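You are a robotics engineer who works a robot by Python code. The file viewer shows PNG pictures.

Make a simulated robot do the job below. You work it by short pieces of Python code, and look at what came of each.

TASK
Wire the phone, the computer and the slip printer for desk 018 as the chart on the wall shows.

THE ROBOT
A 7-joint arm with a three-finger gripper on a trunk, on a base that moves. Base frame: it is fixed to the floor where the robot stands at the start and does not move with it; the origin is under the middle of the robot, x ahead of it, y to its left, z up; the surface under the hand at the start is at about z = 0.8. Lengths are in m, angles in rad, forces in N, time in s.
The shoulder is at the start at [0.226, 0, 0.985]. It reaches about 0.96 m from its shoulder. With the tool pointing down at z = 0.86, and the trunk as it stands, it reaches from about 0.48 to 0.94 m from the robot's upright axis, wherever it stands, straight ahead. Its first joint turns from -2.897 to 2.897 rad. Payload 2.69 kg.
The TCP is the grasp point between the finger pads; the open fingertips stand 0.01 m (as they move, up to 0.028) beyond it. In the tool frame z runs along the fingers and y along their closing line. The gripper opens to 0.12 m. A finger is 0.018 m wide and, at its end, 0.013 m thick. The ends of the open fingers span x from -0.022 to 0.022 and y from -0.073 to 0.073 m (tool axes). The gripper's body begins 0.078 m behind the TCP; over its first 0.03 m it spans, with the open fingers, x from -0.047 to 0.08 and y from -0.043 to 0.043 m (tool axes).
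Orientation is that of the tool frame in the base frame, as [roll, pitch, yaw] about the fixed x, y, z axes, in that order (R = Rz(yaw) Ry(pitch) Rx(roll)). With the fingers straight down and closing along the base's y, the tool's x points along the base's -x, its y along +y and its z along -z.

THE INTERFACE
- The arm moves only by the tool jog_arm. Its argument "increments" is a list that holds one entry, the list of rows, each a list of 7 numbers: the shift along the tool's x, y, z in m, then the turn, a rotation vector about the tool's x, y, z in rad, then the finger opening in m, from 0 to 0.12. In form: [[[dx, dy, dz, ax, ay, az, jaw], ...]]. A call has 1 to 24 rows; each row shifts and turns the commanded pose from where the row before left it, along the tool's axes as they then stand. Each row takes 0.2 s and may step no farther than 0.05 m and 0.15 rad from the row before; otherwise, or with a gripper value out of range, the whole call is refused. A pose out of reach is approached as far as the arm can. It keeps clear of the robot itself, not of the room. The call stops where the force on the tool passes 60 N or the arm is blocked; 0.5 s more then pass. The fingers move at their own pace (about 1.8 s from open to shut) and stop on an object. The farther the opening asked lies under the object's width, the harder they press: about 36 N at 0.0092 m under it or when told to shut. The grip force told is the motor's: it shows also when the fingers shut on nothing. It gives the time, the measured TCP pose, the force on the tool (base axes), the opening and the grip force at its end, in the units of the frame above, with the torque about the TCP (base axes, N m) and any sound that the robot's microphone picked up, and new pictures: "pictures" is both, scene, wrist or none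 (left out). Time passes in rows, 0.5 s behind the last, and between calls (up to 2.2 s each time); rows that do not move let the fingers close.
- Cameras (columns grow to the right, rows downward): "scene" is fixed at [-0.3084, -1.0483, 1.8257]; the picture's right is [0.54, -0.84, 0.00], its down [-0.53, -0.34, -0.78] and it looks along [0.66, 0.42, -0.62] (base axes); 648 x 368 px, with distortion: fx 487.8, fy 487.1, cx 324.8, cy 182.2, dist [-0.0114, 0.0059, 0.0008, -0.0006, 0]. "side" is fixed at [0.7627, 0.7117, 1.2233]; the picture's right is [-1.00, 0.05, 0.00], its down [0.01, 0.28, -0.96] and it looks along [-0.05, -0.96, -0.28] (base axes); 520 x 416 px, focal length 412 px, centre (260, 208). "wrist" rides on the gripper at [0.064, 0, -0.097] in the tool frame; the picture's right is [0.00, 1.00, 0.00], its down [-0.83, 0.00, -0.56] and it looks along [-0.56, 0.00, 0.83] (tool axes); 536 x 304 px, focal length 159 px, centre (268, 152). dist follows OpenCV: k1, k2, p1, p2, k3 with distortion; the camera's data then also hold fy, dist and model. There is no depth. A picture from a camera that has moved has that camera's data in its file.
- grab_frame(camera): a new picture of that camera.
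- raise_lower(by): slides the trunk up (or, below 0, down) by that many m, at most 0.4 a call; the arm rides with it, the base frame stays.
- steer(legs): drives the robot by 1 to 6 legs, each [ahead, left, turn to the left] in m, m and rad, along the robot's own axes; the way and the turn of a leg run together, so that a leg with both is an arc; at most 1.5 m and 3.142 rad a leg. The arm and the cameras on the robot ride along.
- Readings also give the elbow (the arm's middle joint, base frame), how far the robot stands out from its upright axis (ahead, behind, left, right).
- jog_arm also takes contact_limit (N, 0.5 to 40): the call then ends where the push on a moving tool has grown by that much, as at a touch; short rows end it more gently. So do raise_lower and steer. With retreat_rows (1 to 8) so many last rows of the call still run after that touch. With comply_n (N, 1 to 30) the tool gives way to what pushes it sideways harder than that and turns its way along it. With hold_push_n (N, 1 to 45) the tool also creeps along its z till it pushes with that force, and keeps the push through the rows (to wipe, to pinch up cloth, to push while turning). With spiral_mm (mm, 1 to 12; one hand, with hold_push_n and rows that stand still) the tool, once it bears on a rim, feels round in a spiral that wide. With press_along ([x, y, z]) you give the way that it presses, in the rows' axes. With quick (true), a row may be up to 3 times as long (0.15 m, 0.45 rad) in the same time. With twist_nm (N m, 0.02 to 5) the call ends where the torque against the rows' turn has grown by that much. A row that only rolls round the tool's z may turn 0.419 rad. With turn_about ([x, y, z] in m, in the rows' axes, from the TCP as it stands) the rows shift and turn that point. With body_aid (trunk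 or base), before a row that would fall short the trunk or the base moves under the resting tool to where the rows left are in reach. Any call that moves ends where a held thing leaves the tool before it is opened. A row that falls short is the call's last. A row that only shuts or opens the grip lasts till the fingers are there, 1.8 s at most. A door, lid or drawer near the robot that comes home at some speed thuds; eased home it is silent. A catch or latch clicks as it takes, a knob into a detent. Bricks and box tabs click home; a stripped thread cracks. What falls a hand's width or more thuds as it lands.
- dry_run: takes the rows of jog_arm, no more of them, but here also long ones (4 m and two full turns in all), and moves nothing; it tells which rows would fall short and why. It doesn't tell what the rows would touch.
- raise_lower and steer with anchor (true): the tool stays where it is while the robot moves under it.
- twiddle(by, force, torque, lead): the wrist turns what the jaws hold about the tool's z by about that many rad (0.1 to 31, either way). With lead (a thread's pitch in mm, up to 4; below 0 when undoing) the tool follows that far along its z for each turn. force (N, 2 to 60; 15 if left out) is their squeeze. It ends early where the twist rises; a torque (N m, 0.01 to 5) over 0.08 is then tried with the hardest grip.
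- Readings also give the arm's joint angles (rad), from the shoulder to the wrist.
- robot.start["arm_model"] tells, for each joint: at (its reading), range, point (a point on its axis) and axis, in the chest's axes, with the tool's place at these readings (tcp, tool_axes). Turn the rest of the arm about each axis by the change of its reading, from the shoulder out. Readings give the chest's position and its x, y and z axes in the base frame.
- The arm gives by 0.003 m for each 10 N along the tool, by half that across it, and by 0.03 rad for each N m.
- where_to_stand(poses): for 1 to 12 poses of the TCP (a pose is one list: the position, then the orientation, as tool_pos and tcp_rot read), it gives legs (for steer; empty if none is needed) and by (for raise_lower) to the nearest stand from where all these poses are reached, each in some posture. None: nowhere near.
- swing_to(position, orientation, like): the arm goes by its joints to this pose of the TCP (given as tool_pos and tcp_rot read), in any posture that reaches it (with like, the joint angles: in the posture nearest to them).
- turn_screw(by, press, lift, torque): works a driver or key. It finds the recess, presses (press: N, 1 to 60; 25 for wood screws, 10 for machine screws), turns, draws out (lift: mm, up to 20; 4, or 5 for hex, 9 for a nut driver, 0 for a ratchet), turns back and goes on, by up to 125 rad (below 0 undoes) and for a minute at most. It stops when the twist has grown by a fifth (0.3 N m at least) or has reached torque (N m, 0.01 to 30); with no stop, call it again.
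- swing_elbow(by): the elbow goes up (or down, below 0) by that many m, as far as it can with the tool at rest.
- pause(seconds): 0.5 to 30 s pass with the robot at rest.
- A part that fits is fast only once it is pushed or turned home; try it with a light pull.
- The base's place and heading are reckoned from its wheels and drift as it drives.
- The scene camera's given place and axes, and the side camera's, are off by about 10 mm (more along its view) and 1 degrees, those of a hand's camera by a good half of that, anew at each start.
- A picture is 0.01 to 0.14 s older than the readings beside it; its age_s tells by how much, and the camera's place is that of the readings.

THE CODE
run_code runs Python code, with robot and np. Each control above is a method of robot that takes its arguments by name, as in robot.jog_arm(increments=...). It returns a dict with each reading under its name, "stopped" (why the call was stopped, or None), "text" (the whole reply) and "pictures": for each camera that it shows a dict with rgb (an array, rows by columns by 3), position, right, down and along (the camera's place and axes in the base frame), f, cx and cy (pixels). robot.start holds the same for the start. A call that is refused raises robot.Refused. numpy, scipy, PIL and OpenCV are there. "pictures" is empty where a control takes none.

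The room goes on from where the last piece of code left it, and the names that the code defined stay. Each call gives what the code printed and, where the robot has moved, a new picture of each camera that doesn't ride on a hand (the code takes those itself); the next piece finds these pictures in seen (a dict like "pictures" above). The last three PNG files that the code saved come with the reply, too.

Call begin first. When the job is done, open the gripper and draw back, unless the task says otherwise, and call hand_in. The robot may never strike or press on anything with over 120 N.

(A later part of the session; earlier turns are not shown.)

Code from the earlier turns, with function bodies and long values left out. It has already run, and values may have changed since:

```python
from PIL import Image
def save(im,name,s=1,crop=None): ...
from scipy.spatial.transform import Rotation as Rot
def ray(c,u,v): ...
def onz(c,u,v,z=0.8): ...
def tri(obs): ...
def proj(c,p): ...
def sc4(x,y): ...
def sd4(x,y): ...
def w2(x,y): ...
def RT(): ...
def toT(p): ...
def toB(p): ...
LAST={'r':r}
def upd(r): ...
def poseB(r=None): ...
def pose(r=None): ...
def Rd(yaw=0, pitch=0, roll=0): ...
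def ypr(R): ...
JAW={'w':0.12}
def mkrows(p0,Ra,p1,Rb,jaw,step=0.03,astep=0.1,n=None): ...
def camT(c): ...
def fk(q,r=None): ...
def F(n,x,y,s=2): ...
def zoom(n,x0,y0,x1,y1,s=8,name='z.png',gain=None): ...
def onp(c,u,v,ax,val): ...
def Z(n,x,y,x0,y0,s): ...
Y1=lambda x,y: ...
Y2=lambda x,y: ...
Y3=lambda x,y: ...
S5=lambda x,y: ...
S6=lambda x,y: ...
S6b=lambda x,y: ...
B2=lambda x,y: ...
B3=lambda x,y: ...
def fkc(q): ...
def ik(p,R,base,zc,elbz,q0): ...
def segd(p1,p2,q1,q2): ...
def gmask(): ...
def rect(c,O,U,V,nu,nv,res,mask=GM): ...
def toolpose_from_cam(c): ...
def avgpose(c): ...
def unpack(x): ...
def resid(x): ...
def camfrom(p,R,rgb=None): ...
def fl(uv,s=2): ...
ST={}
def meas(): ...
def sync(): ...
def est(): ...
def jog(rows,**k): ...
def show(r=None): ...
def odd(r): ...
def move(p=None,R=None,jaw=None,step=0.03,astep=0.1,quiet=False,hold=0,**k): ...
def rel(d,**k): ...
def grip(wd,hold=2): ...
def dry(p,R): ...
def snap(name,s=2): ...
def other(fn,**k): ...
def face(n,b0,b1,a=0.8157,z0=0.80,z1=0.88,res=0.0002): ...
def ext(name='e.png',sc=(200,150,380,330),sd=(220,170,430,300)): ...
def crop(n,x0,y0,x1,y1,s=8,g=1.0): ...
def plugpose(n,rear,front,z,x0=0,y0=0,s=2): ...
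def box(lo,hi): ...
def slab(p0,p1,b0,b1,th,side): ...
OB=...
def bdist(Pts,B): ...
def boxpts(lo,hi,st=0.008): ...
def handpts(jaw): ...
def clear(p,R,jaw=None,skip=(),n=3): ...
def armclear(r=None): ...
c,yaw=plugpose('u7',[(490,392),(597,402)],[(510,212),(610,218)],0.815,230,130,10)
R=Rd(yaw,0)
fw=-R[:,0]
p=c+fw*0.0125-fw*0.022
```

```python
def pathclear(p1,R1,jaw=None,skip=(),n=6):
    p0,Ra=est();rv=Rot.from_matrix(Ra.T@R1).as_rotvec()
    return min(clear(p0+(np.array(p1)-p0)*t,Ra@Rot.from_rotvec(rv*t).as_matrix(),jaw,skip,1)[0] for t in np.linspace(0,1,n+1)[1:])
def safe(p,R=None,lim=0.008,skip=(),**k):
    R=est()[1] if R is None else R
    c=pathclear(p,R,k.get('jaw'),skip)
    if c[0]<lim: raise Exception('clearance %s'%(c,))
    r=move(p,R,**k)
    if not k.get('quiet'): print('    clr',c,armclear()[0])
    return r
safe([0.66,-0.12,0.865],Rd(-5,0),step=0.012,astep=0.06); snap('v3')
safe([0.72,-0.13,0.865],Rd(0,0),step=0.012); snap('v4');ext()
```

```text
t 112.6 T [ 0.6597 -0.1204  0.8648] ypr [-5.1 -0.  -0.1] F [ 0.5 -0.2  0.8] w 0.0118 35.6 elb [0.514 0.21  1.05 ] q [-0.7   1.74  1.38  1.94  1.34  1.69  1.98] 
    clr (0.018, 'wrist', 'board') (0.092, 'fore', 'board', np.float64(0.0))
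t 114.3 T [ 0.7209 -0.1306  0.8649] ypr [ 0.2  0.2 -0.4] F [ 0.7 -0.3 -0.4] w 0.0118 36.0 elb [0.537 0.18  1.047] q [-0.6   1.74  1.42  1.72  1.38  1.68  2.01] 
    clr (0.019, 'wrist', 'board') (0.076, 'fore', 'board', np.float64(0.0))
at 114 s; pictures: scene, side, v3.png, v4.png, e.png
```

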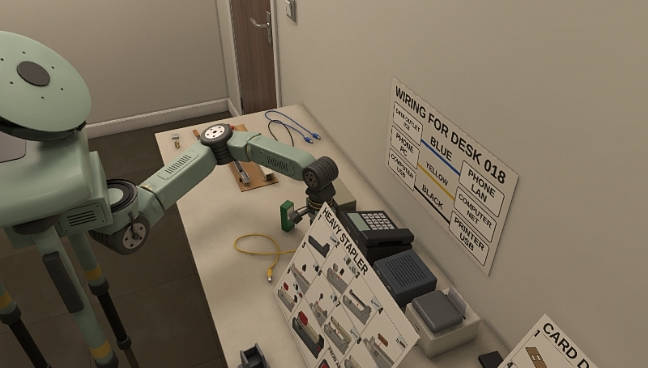

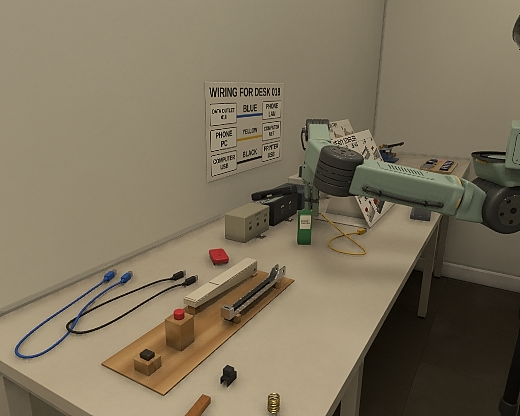

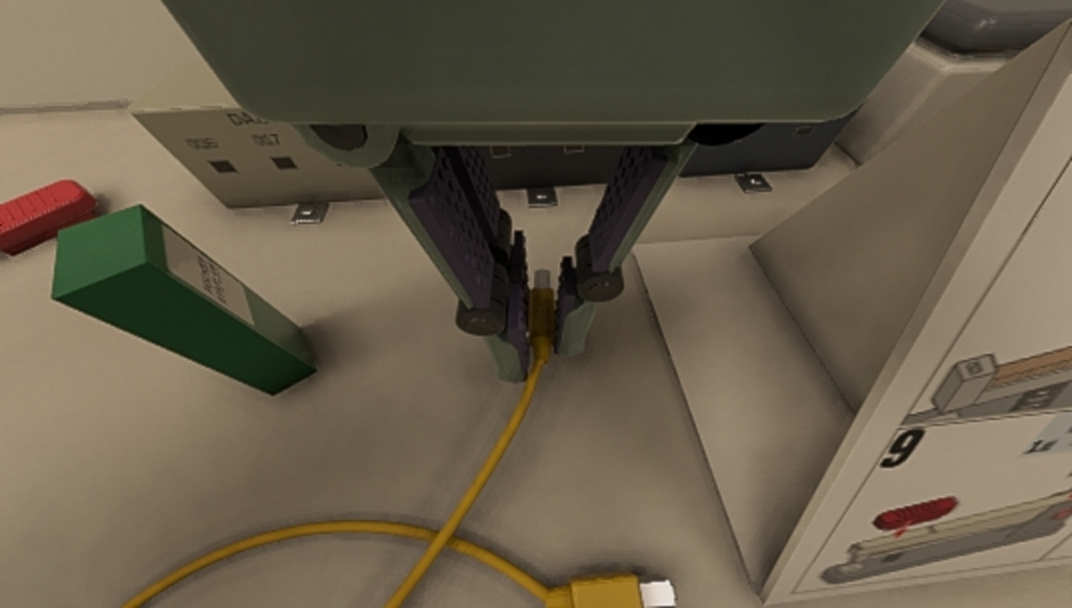

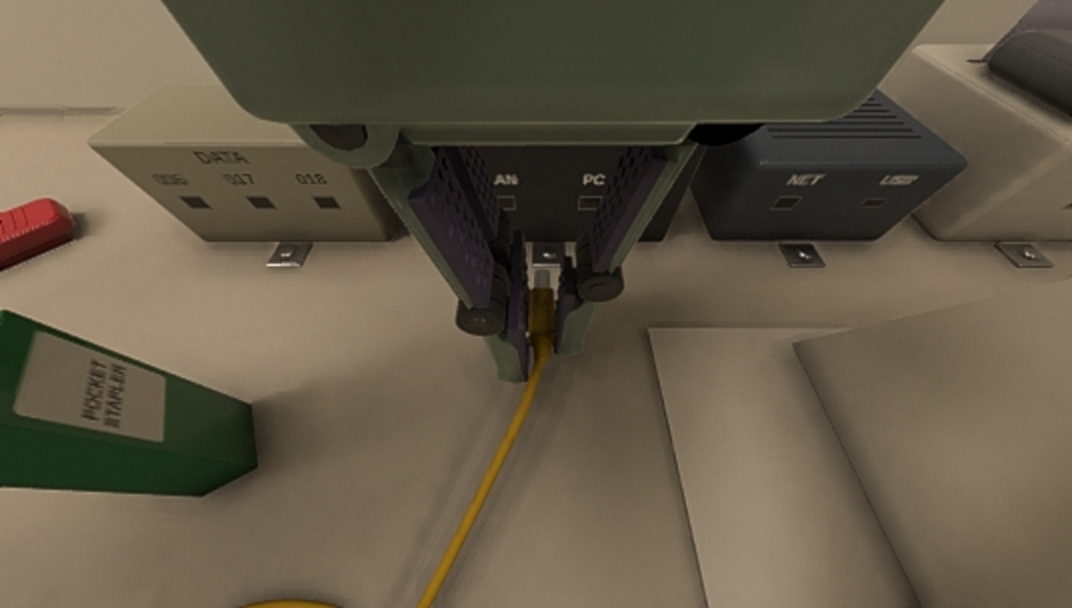

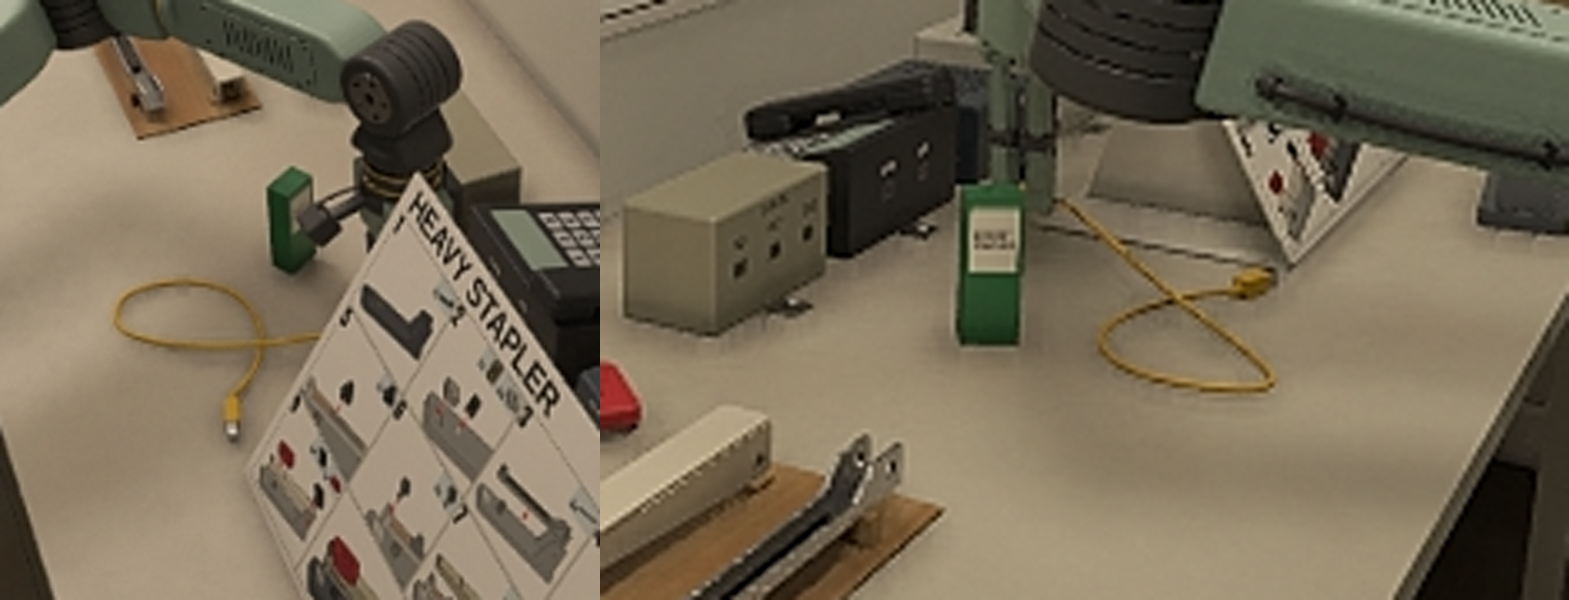

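```python
safe([0.765,-0.135,0.863],Rd(0,0),step=0.012,quiet=True); snap('v5',0)
safe([0.772,-0.160,0.863],Rd(0,0),step=0.01); snap('v6',0)
Image.fromarray(np.hstack([crop(n,235,105,315,190,8,1.8) for n in('v5','v6')])).save('z1.png')
Image.fromarray(np.vstack([face(n,-0.08,-0.38,z0=0.82,z1=0.86,res=0.00025) for n in ['s6','v4','v5','v6']])).save('z2.png')
```

```text
t 116.4 T [ 0.7717 -0.1584  0.8625] ypr [0.2 0.2 0.2] F [-0.4  0.6  0.1] w 0.0118 36.2 elb [0.559 0.131 1.051] q [-0.44  1.75  1.47  1.48  1.41  1.69  2.1 ] 
    clr (0.014, 'wrist', 'board') (0.078, 'fore', 'board', np.float64(0.02))
at 116 s; pictures: scene, side, z1.png, z2.png
```

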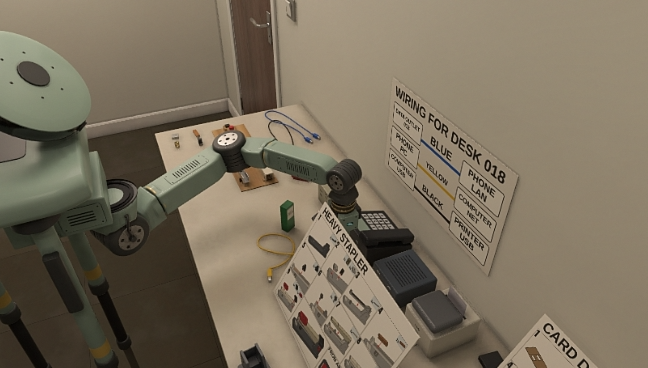

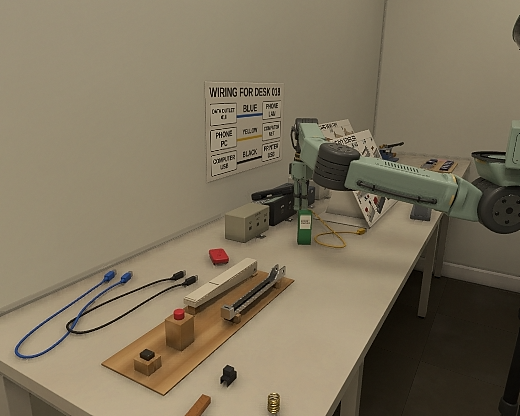

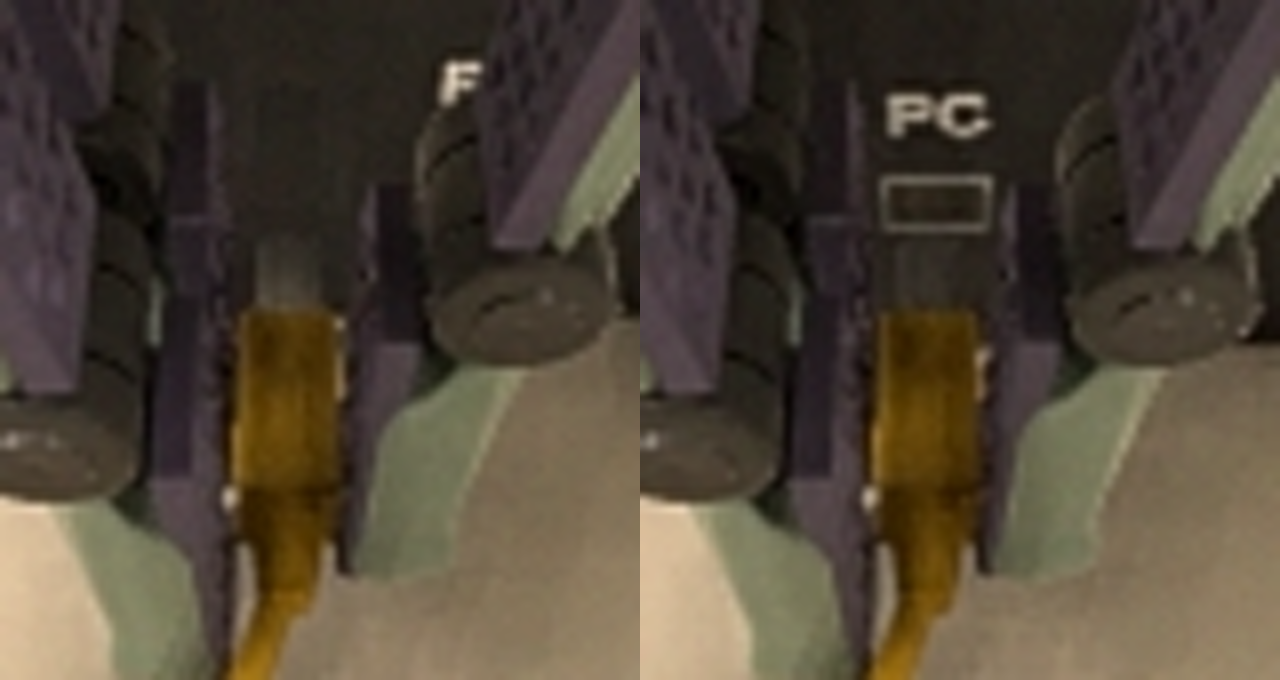

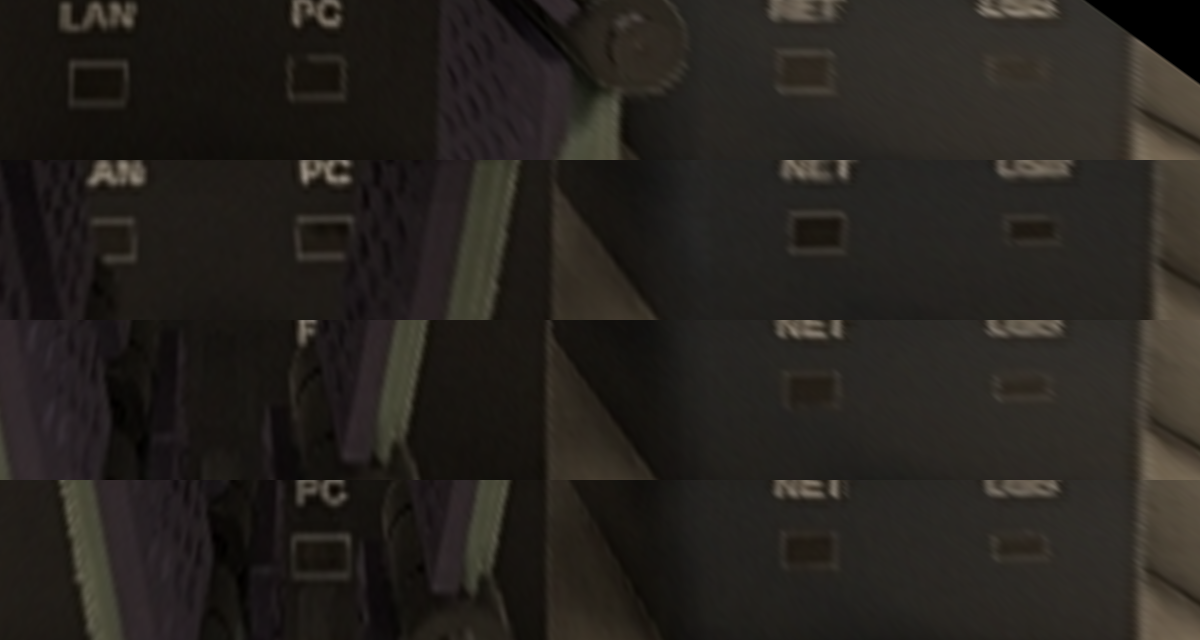

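```python
def probe(b,z,a0=0.773,a1=0.787,lim=3):
    move([a0,est()[0][1],est()[0][2]],step=0.01,quiet=True)
    move([a0,b,z],step=0.01,quiet=True)
    p0,Ra=est()
    r=jog(mkrows(p0,Ra,np.array([a1,b,z]),Ra,JAW['w'],0.001),contact_limit=lim)
    print('probe',b,z,'->',ST['pm'],(RT().T@np.array(r['wrist_force'])).round(1),r['stopped'] and r['stopped'][:60]); return r
probe(-0.145,0.863); snap('v7',0)
probe(-0.1605,0.863); snap('v8',0)
Image.fromarray(np.hstack([crop(n,235,105,315,190,8,1.8) for n in('v7','v8')])).save('z1.png')
```

```text
probe -0.145 0.863 -> [ 0.7821 -0.145   0.8619] [-1.3 -0.4  0.2] stopped in row 12: the force on the tool changed by as much 
probe -0.1605 0.863 -> [ 0.7823 -0.1608  0.8642] [-1.4  0.4 -0.7] stopped in row 15: the force on the tool changed by as much
at 125 s; pictures: scene, side, z1.png
```

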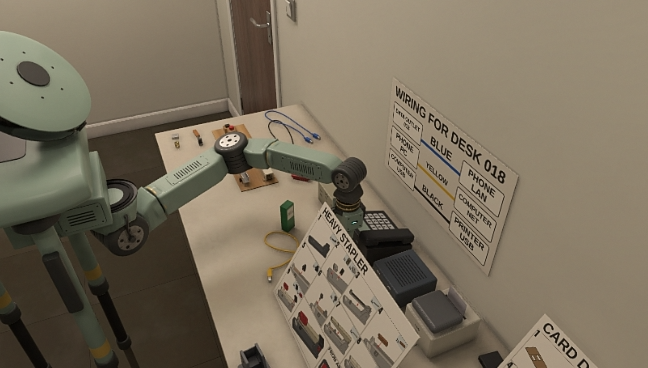

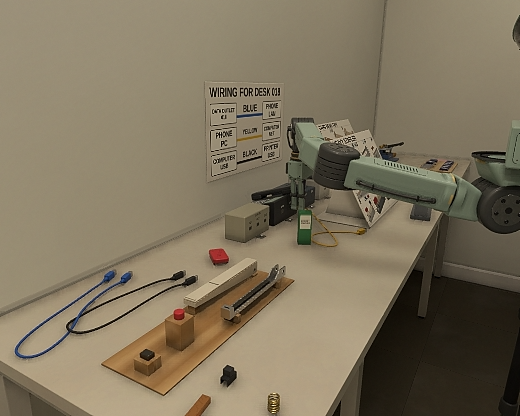

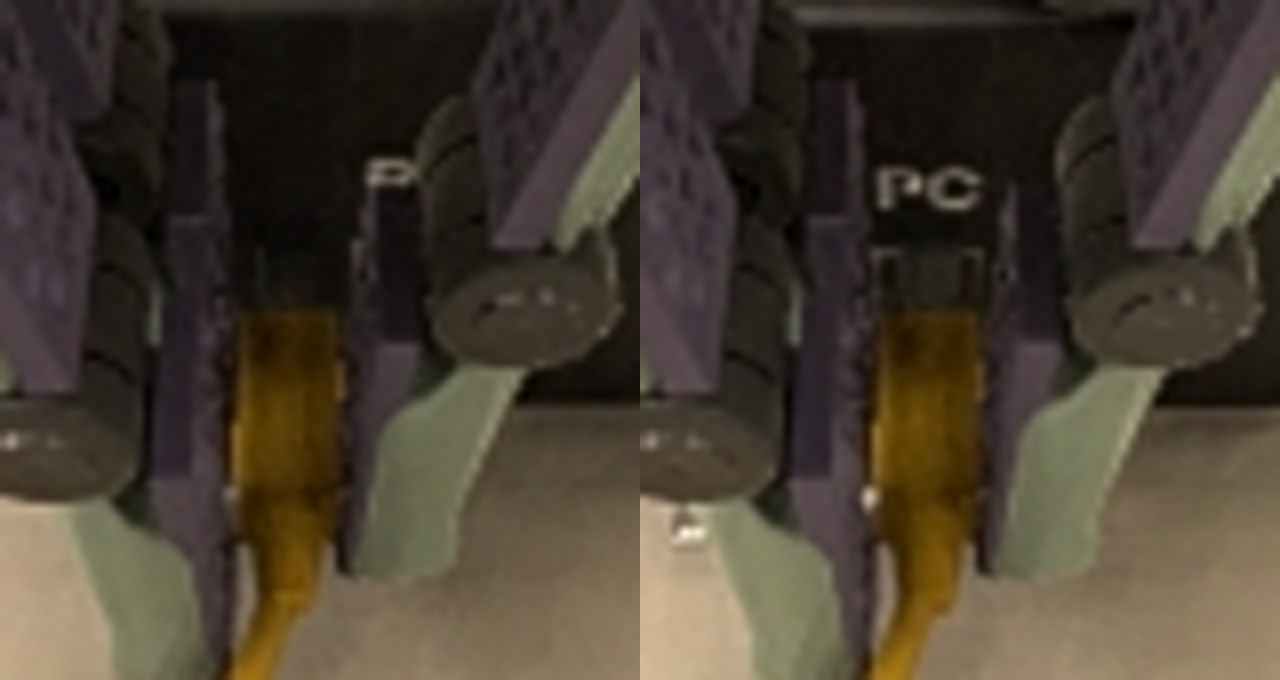

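```python
r=jog([[0,0,0,0,0,0,JAW['w']]]*3,hold_push_n=6,spiral_mm=3,press_along=[-1,0,0]); show(r); snap('v9',0)
Image.fromarray(np.hstack([crop(n,235,105,315,190,8,1.8) for n in('v8','v9')])).save('z1.png')
```

```text
t 136.1 T [ 0.7838 -0.1627  0.8562] ypr [-0.3 -0.2  1.2] F [-7.6 -2.   1.6] w 0.0118 35.5 elb [0.562 0.115 1.048] q [-0.4   1.74  1.49  1.41  1.42  1.7   2.14] 
   >> mean force: [-4.39, 4.08, -1.3]
   >> the tool went since the first touch: [-0.0013, -0.0021, -0.0086]
at 136 s; pictures: scene, side, z1.png
```

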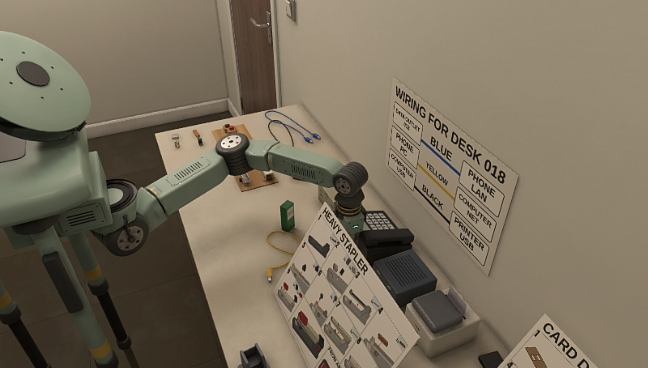

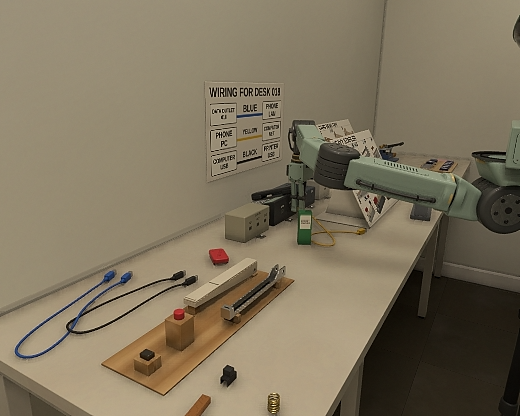

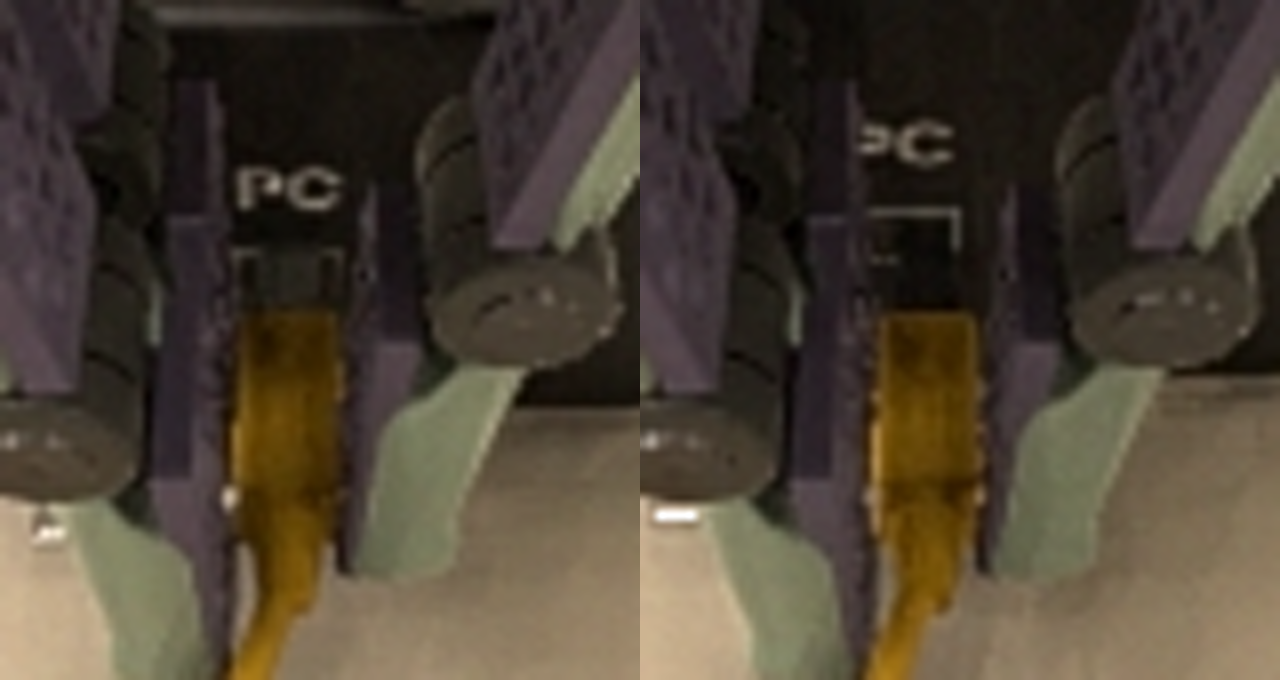

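```python
move([0.776,-0.1625,0.857],Rd(0,0),step=0.005)
for z in np.arange(0.858,0.8685,0.0015): probe(-0.1605,round(z,4),a0=0.778,a1=0.788,lim=4)
move([0.77,-0.16,0.863],step=0.01)
```

```text
t 137.0 T [ 0.777  -0.1596  0.8553] ypr [0.4 0.2 0.2] F [ 0.7 -0.5  0. ] w 0.0118 35.6 elb [0.56  0.127 1.045] q [-0.43  1.74  1.48  1.46  1.42  1.68  2.11] 
probe -0.1605 0.858 -> [ 0.7831 -0.1602  0.857 ] [-2.2  0.4 -0.2] stopped in row 7: the force on the tool changed by as much a
probe -0.1605 0.8595 -> [ 0.7837 -0.1607  0.8601] [-1.9  0.3  0.7] stopped in row 8: the force on the tool changed by as much a
probe -0.1605 0.861 -> [ 0.7833 -0.1616  0.86  ] [-0.3 -0.8 -0.6] stopped in row 10: the force on the tool changed by as much 
probe -0.1605 0.8625 -> [ 0.783  -0.1586  0.8631] [-1.7  0.4 -0.7] stopped in row 8: the force on the tool changed by as much a
probe -0.1605 0.864 -> [ 0.7823 -0.1612  0.8633] [-1.6 -0.1 -0.3] stopped in row 8: the force on the tool changed by as much a
probe -0.1605 0.8655 -> [ 0.7818 -0.1607  0.8668] [-2.  -0.9 -0.7] stopped in row 8: the force on the tool changed by as much a
probe -0.1605 0.867 -> [ 0.7826 -0.1592  0.8669] [-1.3 -0.3  0.3] stopped in row 8: the force on the tool changed by as much a
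probe -0.1605 0.8685 -> [ 0.7828 -0.162   0.8685] [-1.8  0.9  1.2] stopped in row 9: the force on the tool changed by as much a
t 163.0 T [ 0.769  -0.1601  0.863 ] ypr [0.4 0.2 0.1] F [-1.3  0.3  0.3] w 0.0118 35.5 elb [0.559 0.132 1.05 ] q [-0.45  1.75  1.47  1.49  1.4   1.69  2.09]
at 163 s; pictures: scene, side
```

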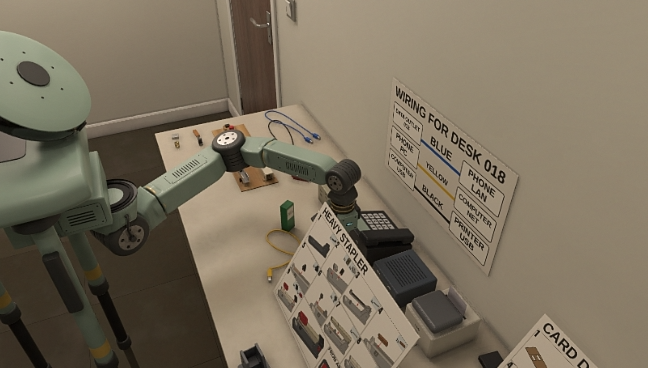

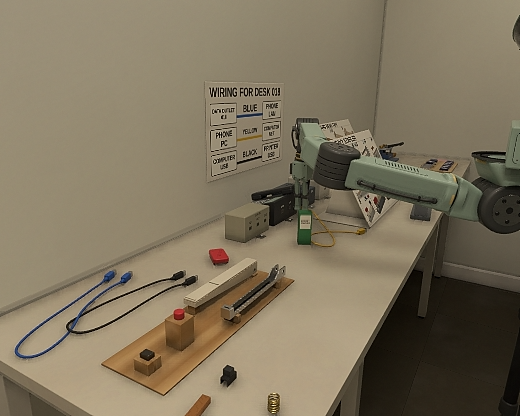

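```python
safe([0.755,-0.125,0.868],Rd(0,0),step=0.012,quiet=True)
safe([0.62,-0.11,0.868],Rd(-25,0),step=0.015,quiet=True)
safe([0.50,-0.10,0.868],Rd(-60,0),step=0.015)
safe([0.50,-0.10,0.8315],step=0.01,quiet=True)
grip(0.04,1)
rel([0,0,0.035],step=0.015); snap('w1'); ext()
```

```text
t 169.0 T [ 0.5003 -0.1013  0.869 ] ypr [-60.    0.2  -0.2] F [-0.1 -0.1 -0.4] w 0.0118 35.7 elb [0.482 0.255 1.029] q [-0.85  1.66  1.18  2.43  1.22  1.74  2.58] 
    clr (0.037, 'side', 'board') (0.191, 'fore', 'jig', np.float64(1.0))
t 171.1 T [ 0.5    -0.0987  0.8318] ypr [-60.   -0.   -0.1] F [-0.4  0.2  0.3] w 0.04 0.1 elb [0.482 0.259 1.01 ] q [-0.86  1.61  1.29  2.47  1.32  1.71  2.57] 
   >> mean force: [0.28, -0.16, 0.0]
t 172.2 T [ 0.4997 -0.1008  0.8675] ypr [-60.    0.1  -0.2] F [ 0.1  0.3 -0.1] w 0.04 0.1 elb [0.481 0.252 1.026] q [-0.85  1.66  1.19  2.43  1.22  1.75  2.57]
at 172 s; pictures: scene, side, w1.png, e.png
```

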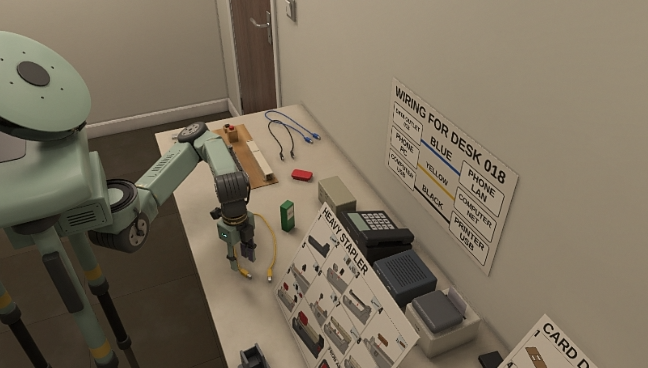

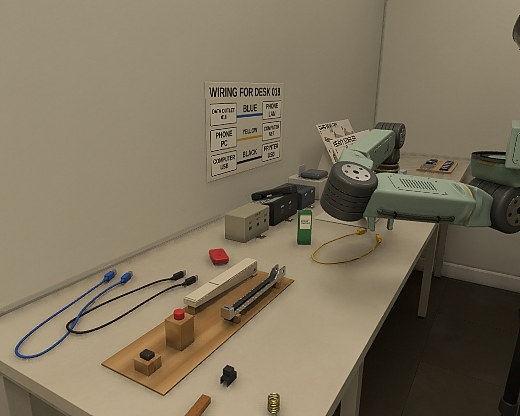

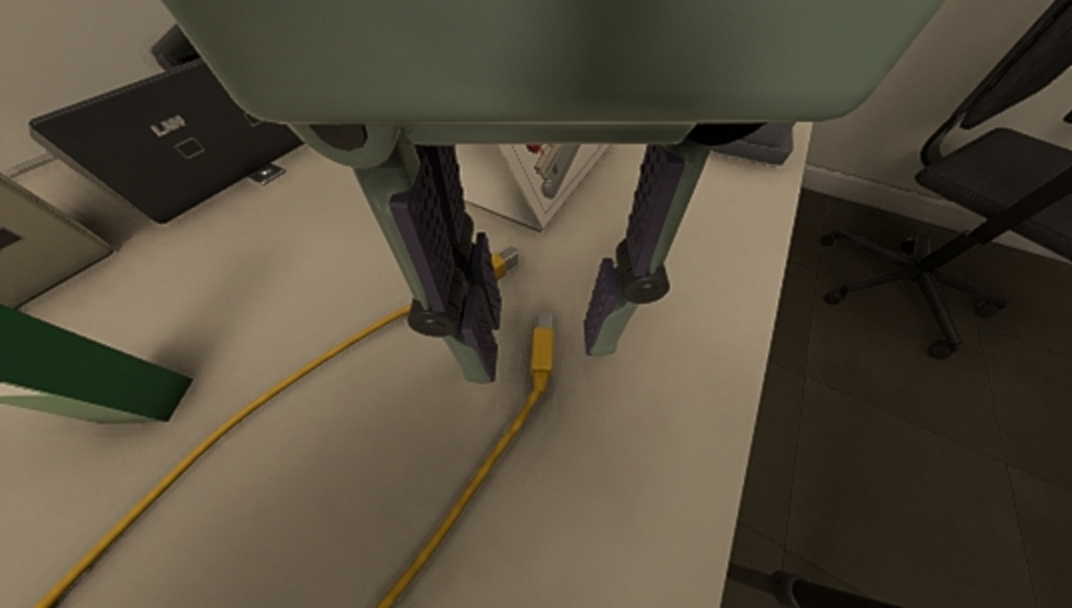

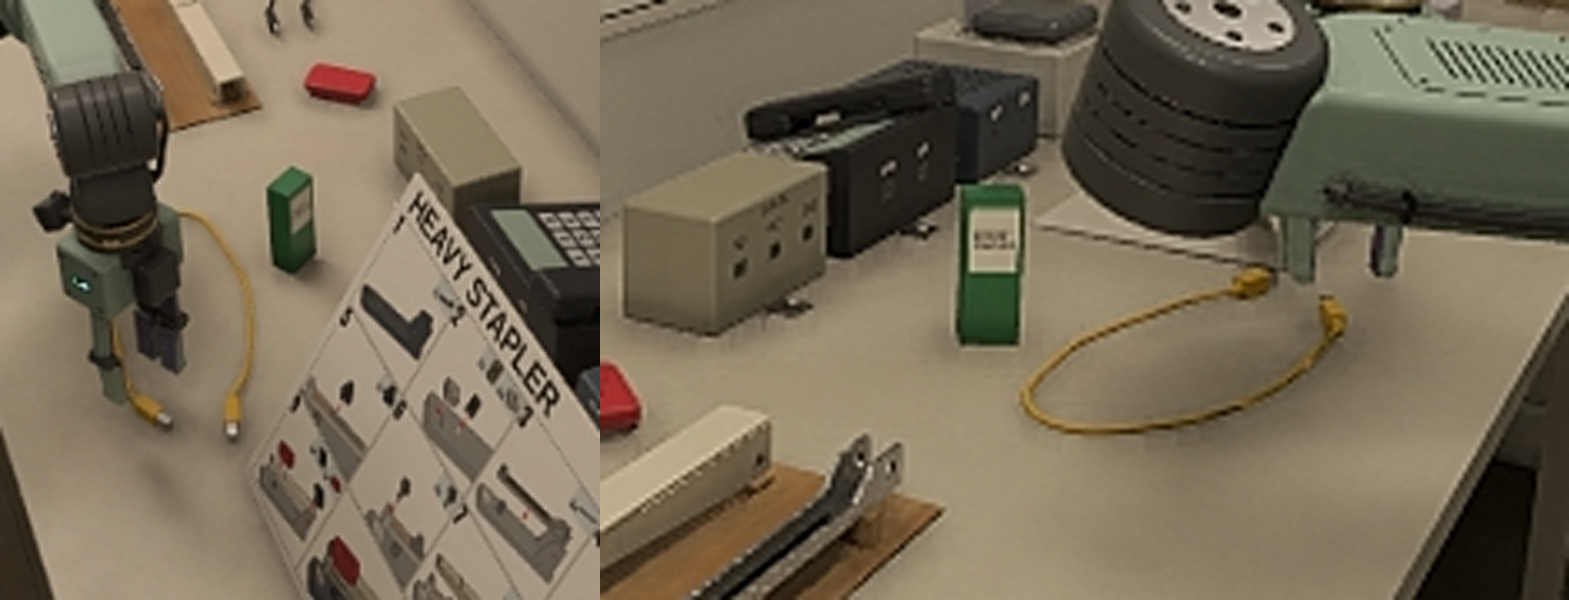

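```python
for x,y,z in [(540,392,0.806),(520,424,0.803),(495,458,0.8025),(460,505,0.8025),(420,560,0.8025)]: print(onz(*F('w1',x,y),z))
pc=onz(*F('w1',515,431),0.803);print(pc)
R=Rd(0,0,6)   # fingers lean toward +b => single finger (-y) is lower
g=0.06;tip=np.array([0,-g/2-0.005,0.0255])
print(R@tip, R@np.array([0,g/2+0.005,0.0255]))
target=np.array([pc[0]-0.003,pc[1],0.8046])
p=target-R@tip
safe(p+[0,0,0.025],R,jaw=g); snap('w2')
```

```text
[ 0.4924 -0.0873  0.806 ]
[ 0.4934 -0.0683  0.803 ]
[ 0.4955 -0.0485  0.8025]
[ 0.4982 -0.0241  0.8025]
[0.5005 0.0003 0.8025]
[ 0.4938 -0.0641  0.803 ]
[ 0.     -0.0321 -0.029 ] [ 0.      0.0375 -0.0217]
t 174.9 T [ 0.491  -0.031   0.8587] ypr [-0.2 -0.   6. ] F [ 0.4 -0.2  0.8] w 0.0602 0.1 elb [0.414 0.298 1.078] q [-1.08  1.8   1.25  2.51  1.19  1.67  1.7 ] 
    clr (0.113, 'fing', 'board') (0.243, 'fore', 'board', np.float64(0.0))
at 175 s; pictures: scene, side, w2.png
```

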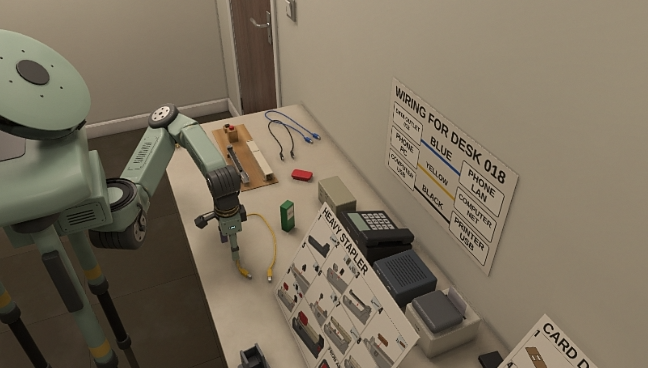

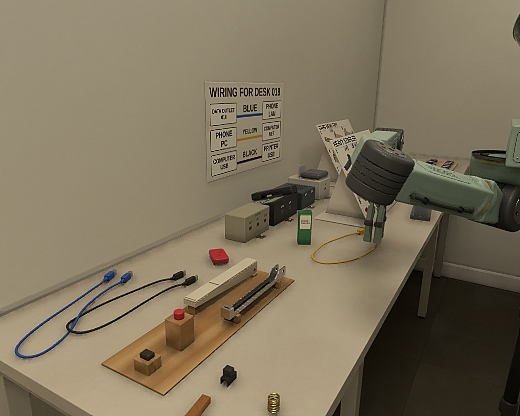

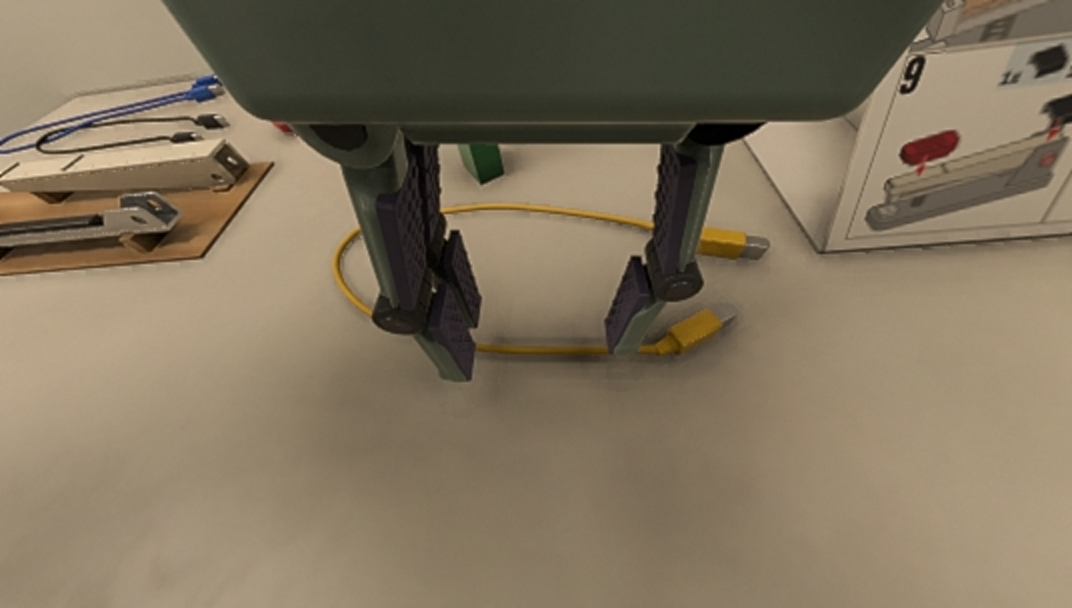

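```python
p=p+[0.006,0,0]
move(p+[0,0,0.008],R,quiet=True,hold=2)
r=move(p+[0,0,-0.008],R,step=0.001,contact_limit=2.5)
rel([0,0,-0.0007],hold=3); snap('u0',0)
bx=(280,130,400,210)
ims=[crop('u0',*bx,4,1.5)]
for i in range(5):
    rel([-0.003,0,0],step=0.001,hold=2);snap('u%d'%(i+1),0);ims.append(crop('u%d'%(i+1),*bx,4,1.5))
Image.fromarray(np.vstack([np.hstack(ims[:3]),np.hstack(ims[3:])])).save('z1.png')
```

```text
t 175.6 T [ 0.4971 -0.0325  0.8419] ypr [-0.1 -0.   6.1] F [0.5 0.3 0.4] w 0.0602 0.1 elb [0.418 0.296 1.072] q [-1.07  1.79  1.31  2.51  1.24  1.65  1.7 ] 
   >> mean force: [0.25, -0.32, -0.32]
t 178.3 T [ 0.497  -0.0319  0.8343] ypr [-0.1  0.   6. ] F [-0.4  0.9  2.4] w 0.0602 0.0 elb [0.422 0.296 1.066] q [-1.07  1.78  1.33  2.51  1.27  1.64  1.7 ] STOP stopped in row 11: the force on the tool changed by as much as was asked; the commanded pose now lies on the row's line, as far along as the tool got
   >> stopped in row 11: the force on the tool changed by as much as was asked; the commanded pose now lies on the row's line, as far along as the tool got
t 179.2 T [ 0.497  -0.0319  0.8341] ypr [-0.1  0.   6. ] F [-0.6  0.6  3.9] w 0.0602 0.0 elb [0.422 0.296 1.066] q [-1.07  1.78  1.33  2.51  1.27  1.64  1.7 ] 
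   >> mean force: [0.09, 0.34, 2.48]
t 180.5 T [ 0.4939 -0.0319  0.8348] ypr [0.1 0.1 5.8] F [ 1.5 -0.7  3.3] w 0.0602 0.0 elb [0.419 0.298 1.069] q [-1.07  1.78  1.33  2.52  1.26  1.64  1.69] 
   >> mean force: [0.53, -0.54, 2.96]
t 181.8 T [ 0.4914 -0.0315  0.8348] ypr [-0.   0.1  5.8] F [ 1.3 -1.   3.4] w 0.0602 0.1 elb [0.417 0.298 1.069] q [-1.08  1.78  1.32  2.53  1.26  1.64  1.68] 
   >> mean force: [0.72, -1.13, 3.47]
t 183.1 T [ 0.4892 -0.0314  0.8346] ypr [ 0.  -0.   5.8] F [1.4 0.  3.1] w 0.0599 0.3 elb [0.417 0.299 1.069] q [-1.08  1.78  1.32  2.54  1.26  1.64  1.68] 
   >> mean force: [1.81, -0.34, 3.31]
t 184.4 T [ 0.4863 -0.032   0.8351] ypr [-0.   0.   5.8] F [ 1.6 -0.1  3. ] w 0.0602 0.6 elb [0.416 0.3   1.071] q [-1.08  1.78  1.32  2.54  1.26  1.64  1.67] 
   >> mean force: [1.03, -0.61, 3.23]
t 185.7 T [ 0.4834 -0.0314  0.8353] ypr [-0.1  0.   6. ] F [ 0.3 -0.6  1.1] w 0.06 0.0 elb [0.419 0.299 1.069] q [-1.08  1.78  1.31  2.55  1.25  1.64  1.66] 
   >> mean force: [0.3, -0.44, 1.47]
at 186 s; pictures: scene, side, z1.png
```

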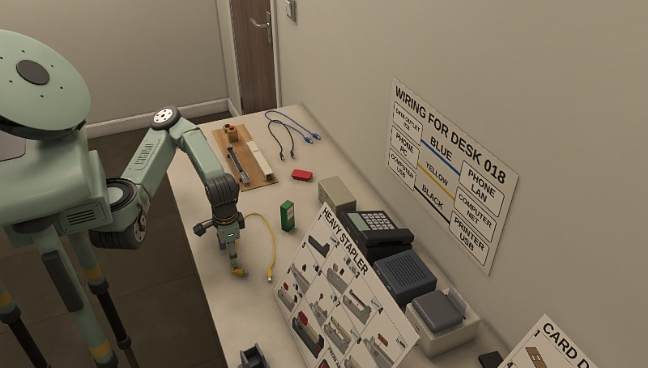

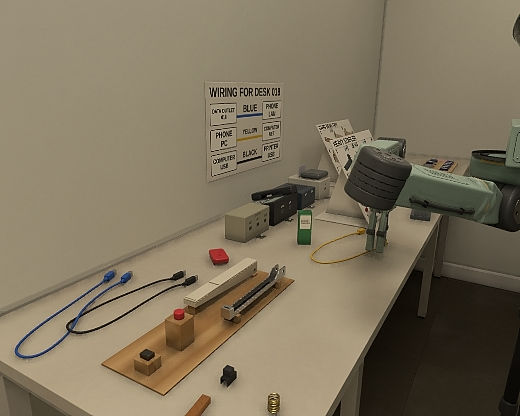

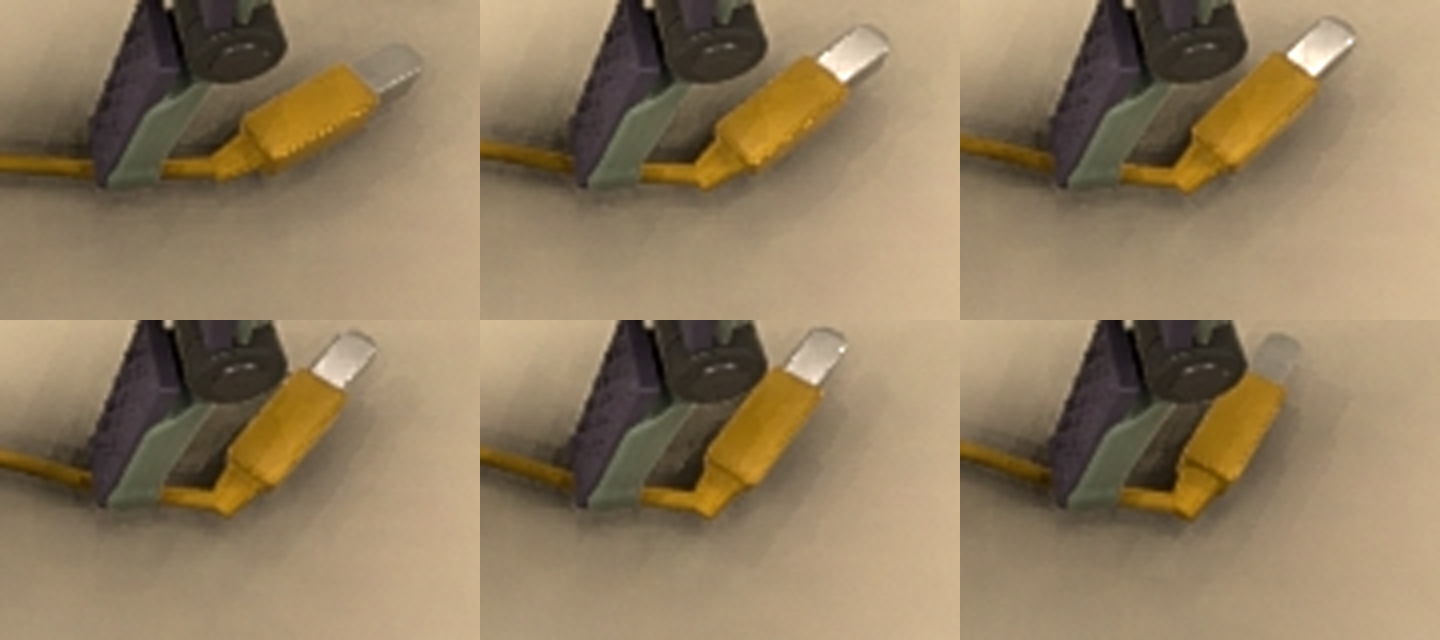

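```python
rel([0,0,0.03],step=0.01,quiet=True)
safe([0.50,-0.09,0.865],Rd(-35,0),jaw=0.04); snap('u7',0)
zoom('u7',220,130,320,230,10,'z1.png',99.9)
```

```text
t 188.8 T [ 0.4996 -0.0915  0.8645] ypr [-34.9  -0.2   0.2] F [-0.9  0.3  0.4] w 0.0398 0.1 elb [0.472 0.265 1.046] q [-0.9   1.7   1.22  2.45  1.22  1.69  2.17] 
    clr (0.103, 'fing', 'board') (0.212, 'fore', 'jig', np.float64(1.0))
at 189 s; pictures: scene, side, z1.png
```

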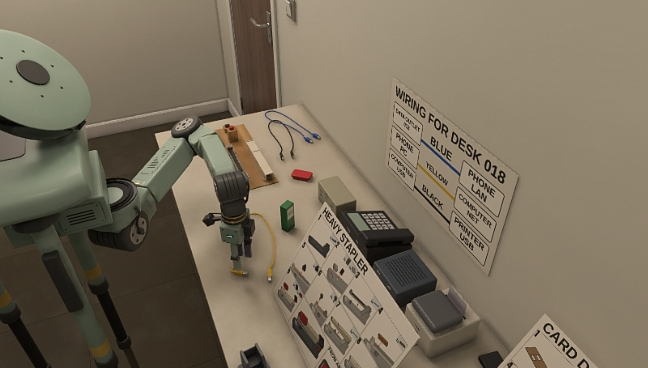

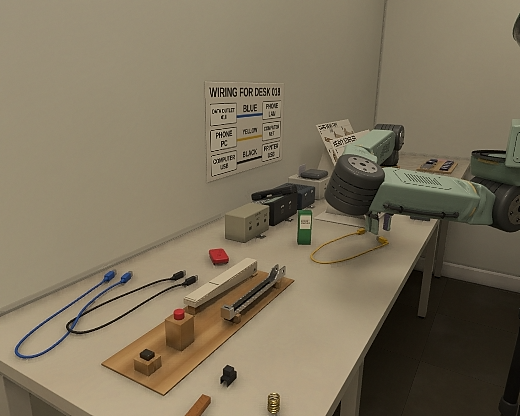

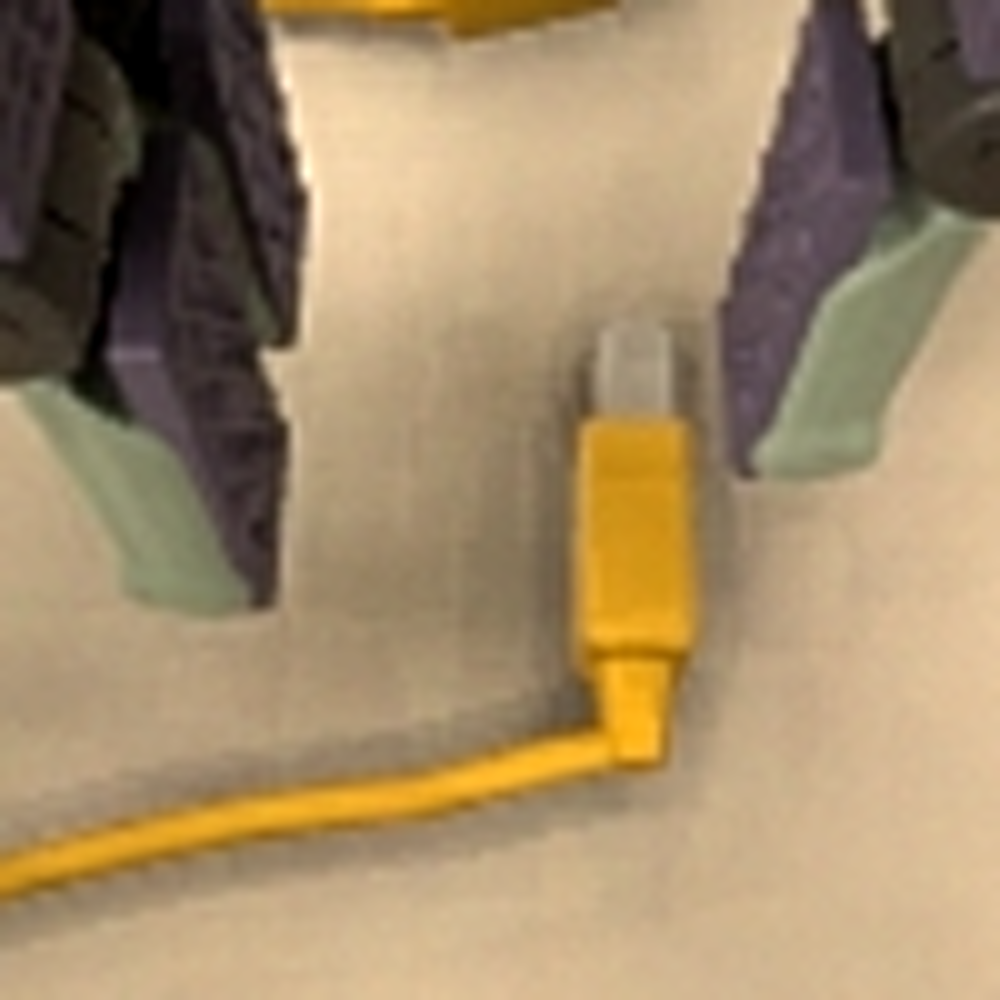

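```python
c,yaw=plugpose('u7',[(580,645),(697,645)],[(583,420),(688,420)],0.815,220,130,10)
R=Rd(yaw,0);ey=R[:,1];g=0.04
# single finger's inner edge at y=-g/2 ; plug's leading (right) edge 3 mm under the finger
p=c+ey*(-0.006+0.003+g/2);p[2]=0.815+0.0275
safe(p+[0,0,0.01],R,jaw=g,hold=2); snap('u0',0)
r=move(p+[0,0,-0.004],R,step=0.001,contact_limit=2); snap('u1',0)
bx=(250,130,330,210)
Image.fromarray(np.hstack([crop(n,*bx,8,1.5) for n in('u0','u1')])).save('z1.png')
```

```text
rear [ 0.4779 -0.0922  0.815 ] front [ 0.4981 -0.1073  0.815 ] len 0.0252 yaw -36.7 widths 0.0118 0.0115
t 189.5 T [ 0.4976 -0.0867  0.8516] ypr [-36.7  -0.1   0. ] F [-0.2  0.3  0.3] w 0.0398 0.0 elb [0.465 0.27  1.034] q [-0.92  1.68  1.25  2.47  1.25  1.69  2.21] 
   >> mean force: [0.62, 0.12, -0.6]
    clr (0.103, 'fing', 'board') (0.204, 'fore', 'jig', np.float64(1.0))
t 192.1 T [ 0.498  -0.0854  0.8427] ypr [-36.6  -0.1   0.1] F [-0.1 -0.3  0.2] w 0.0398 0.1 elb [0.467 0.271 1.03 ] q [-0.92  1.66  1.27  2.48  1.28  1.68  2.21] STOP stopped in row 10: the force on the tool changed by as much as was asked; the commanded pose now lies on the row's line, as far along as the tool got
   >> stopped in row 10: the force on the tool changed by as much as was asked; the commanded pose now lies on the row's line, as far along as the tool got
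at 192 s; pictures: scene, side, z1.png
```

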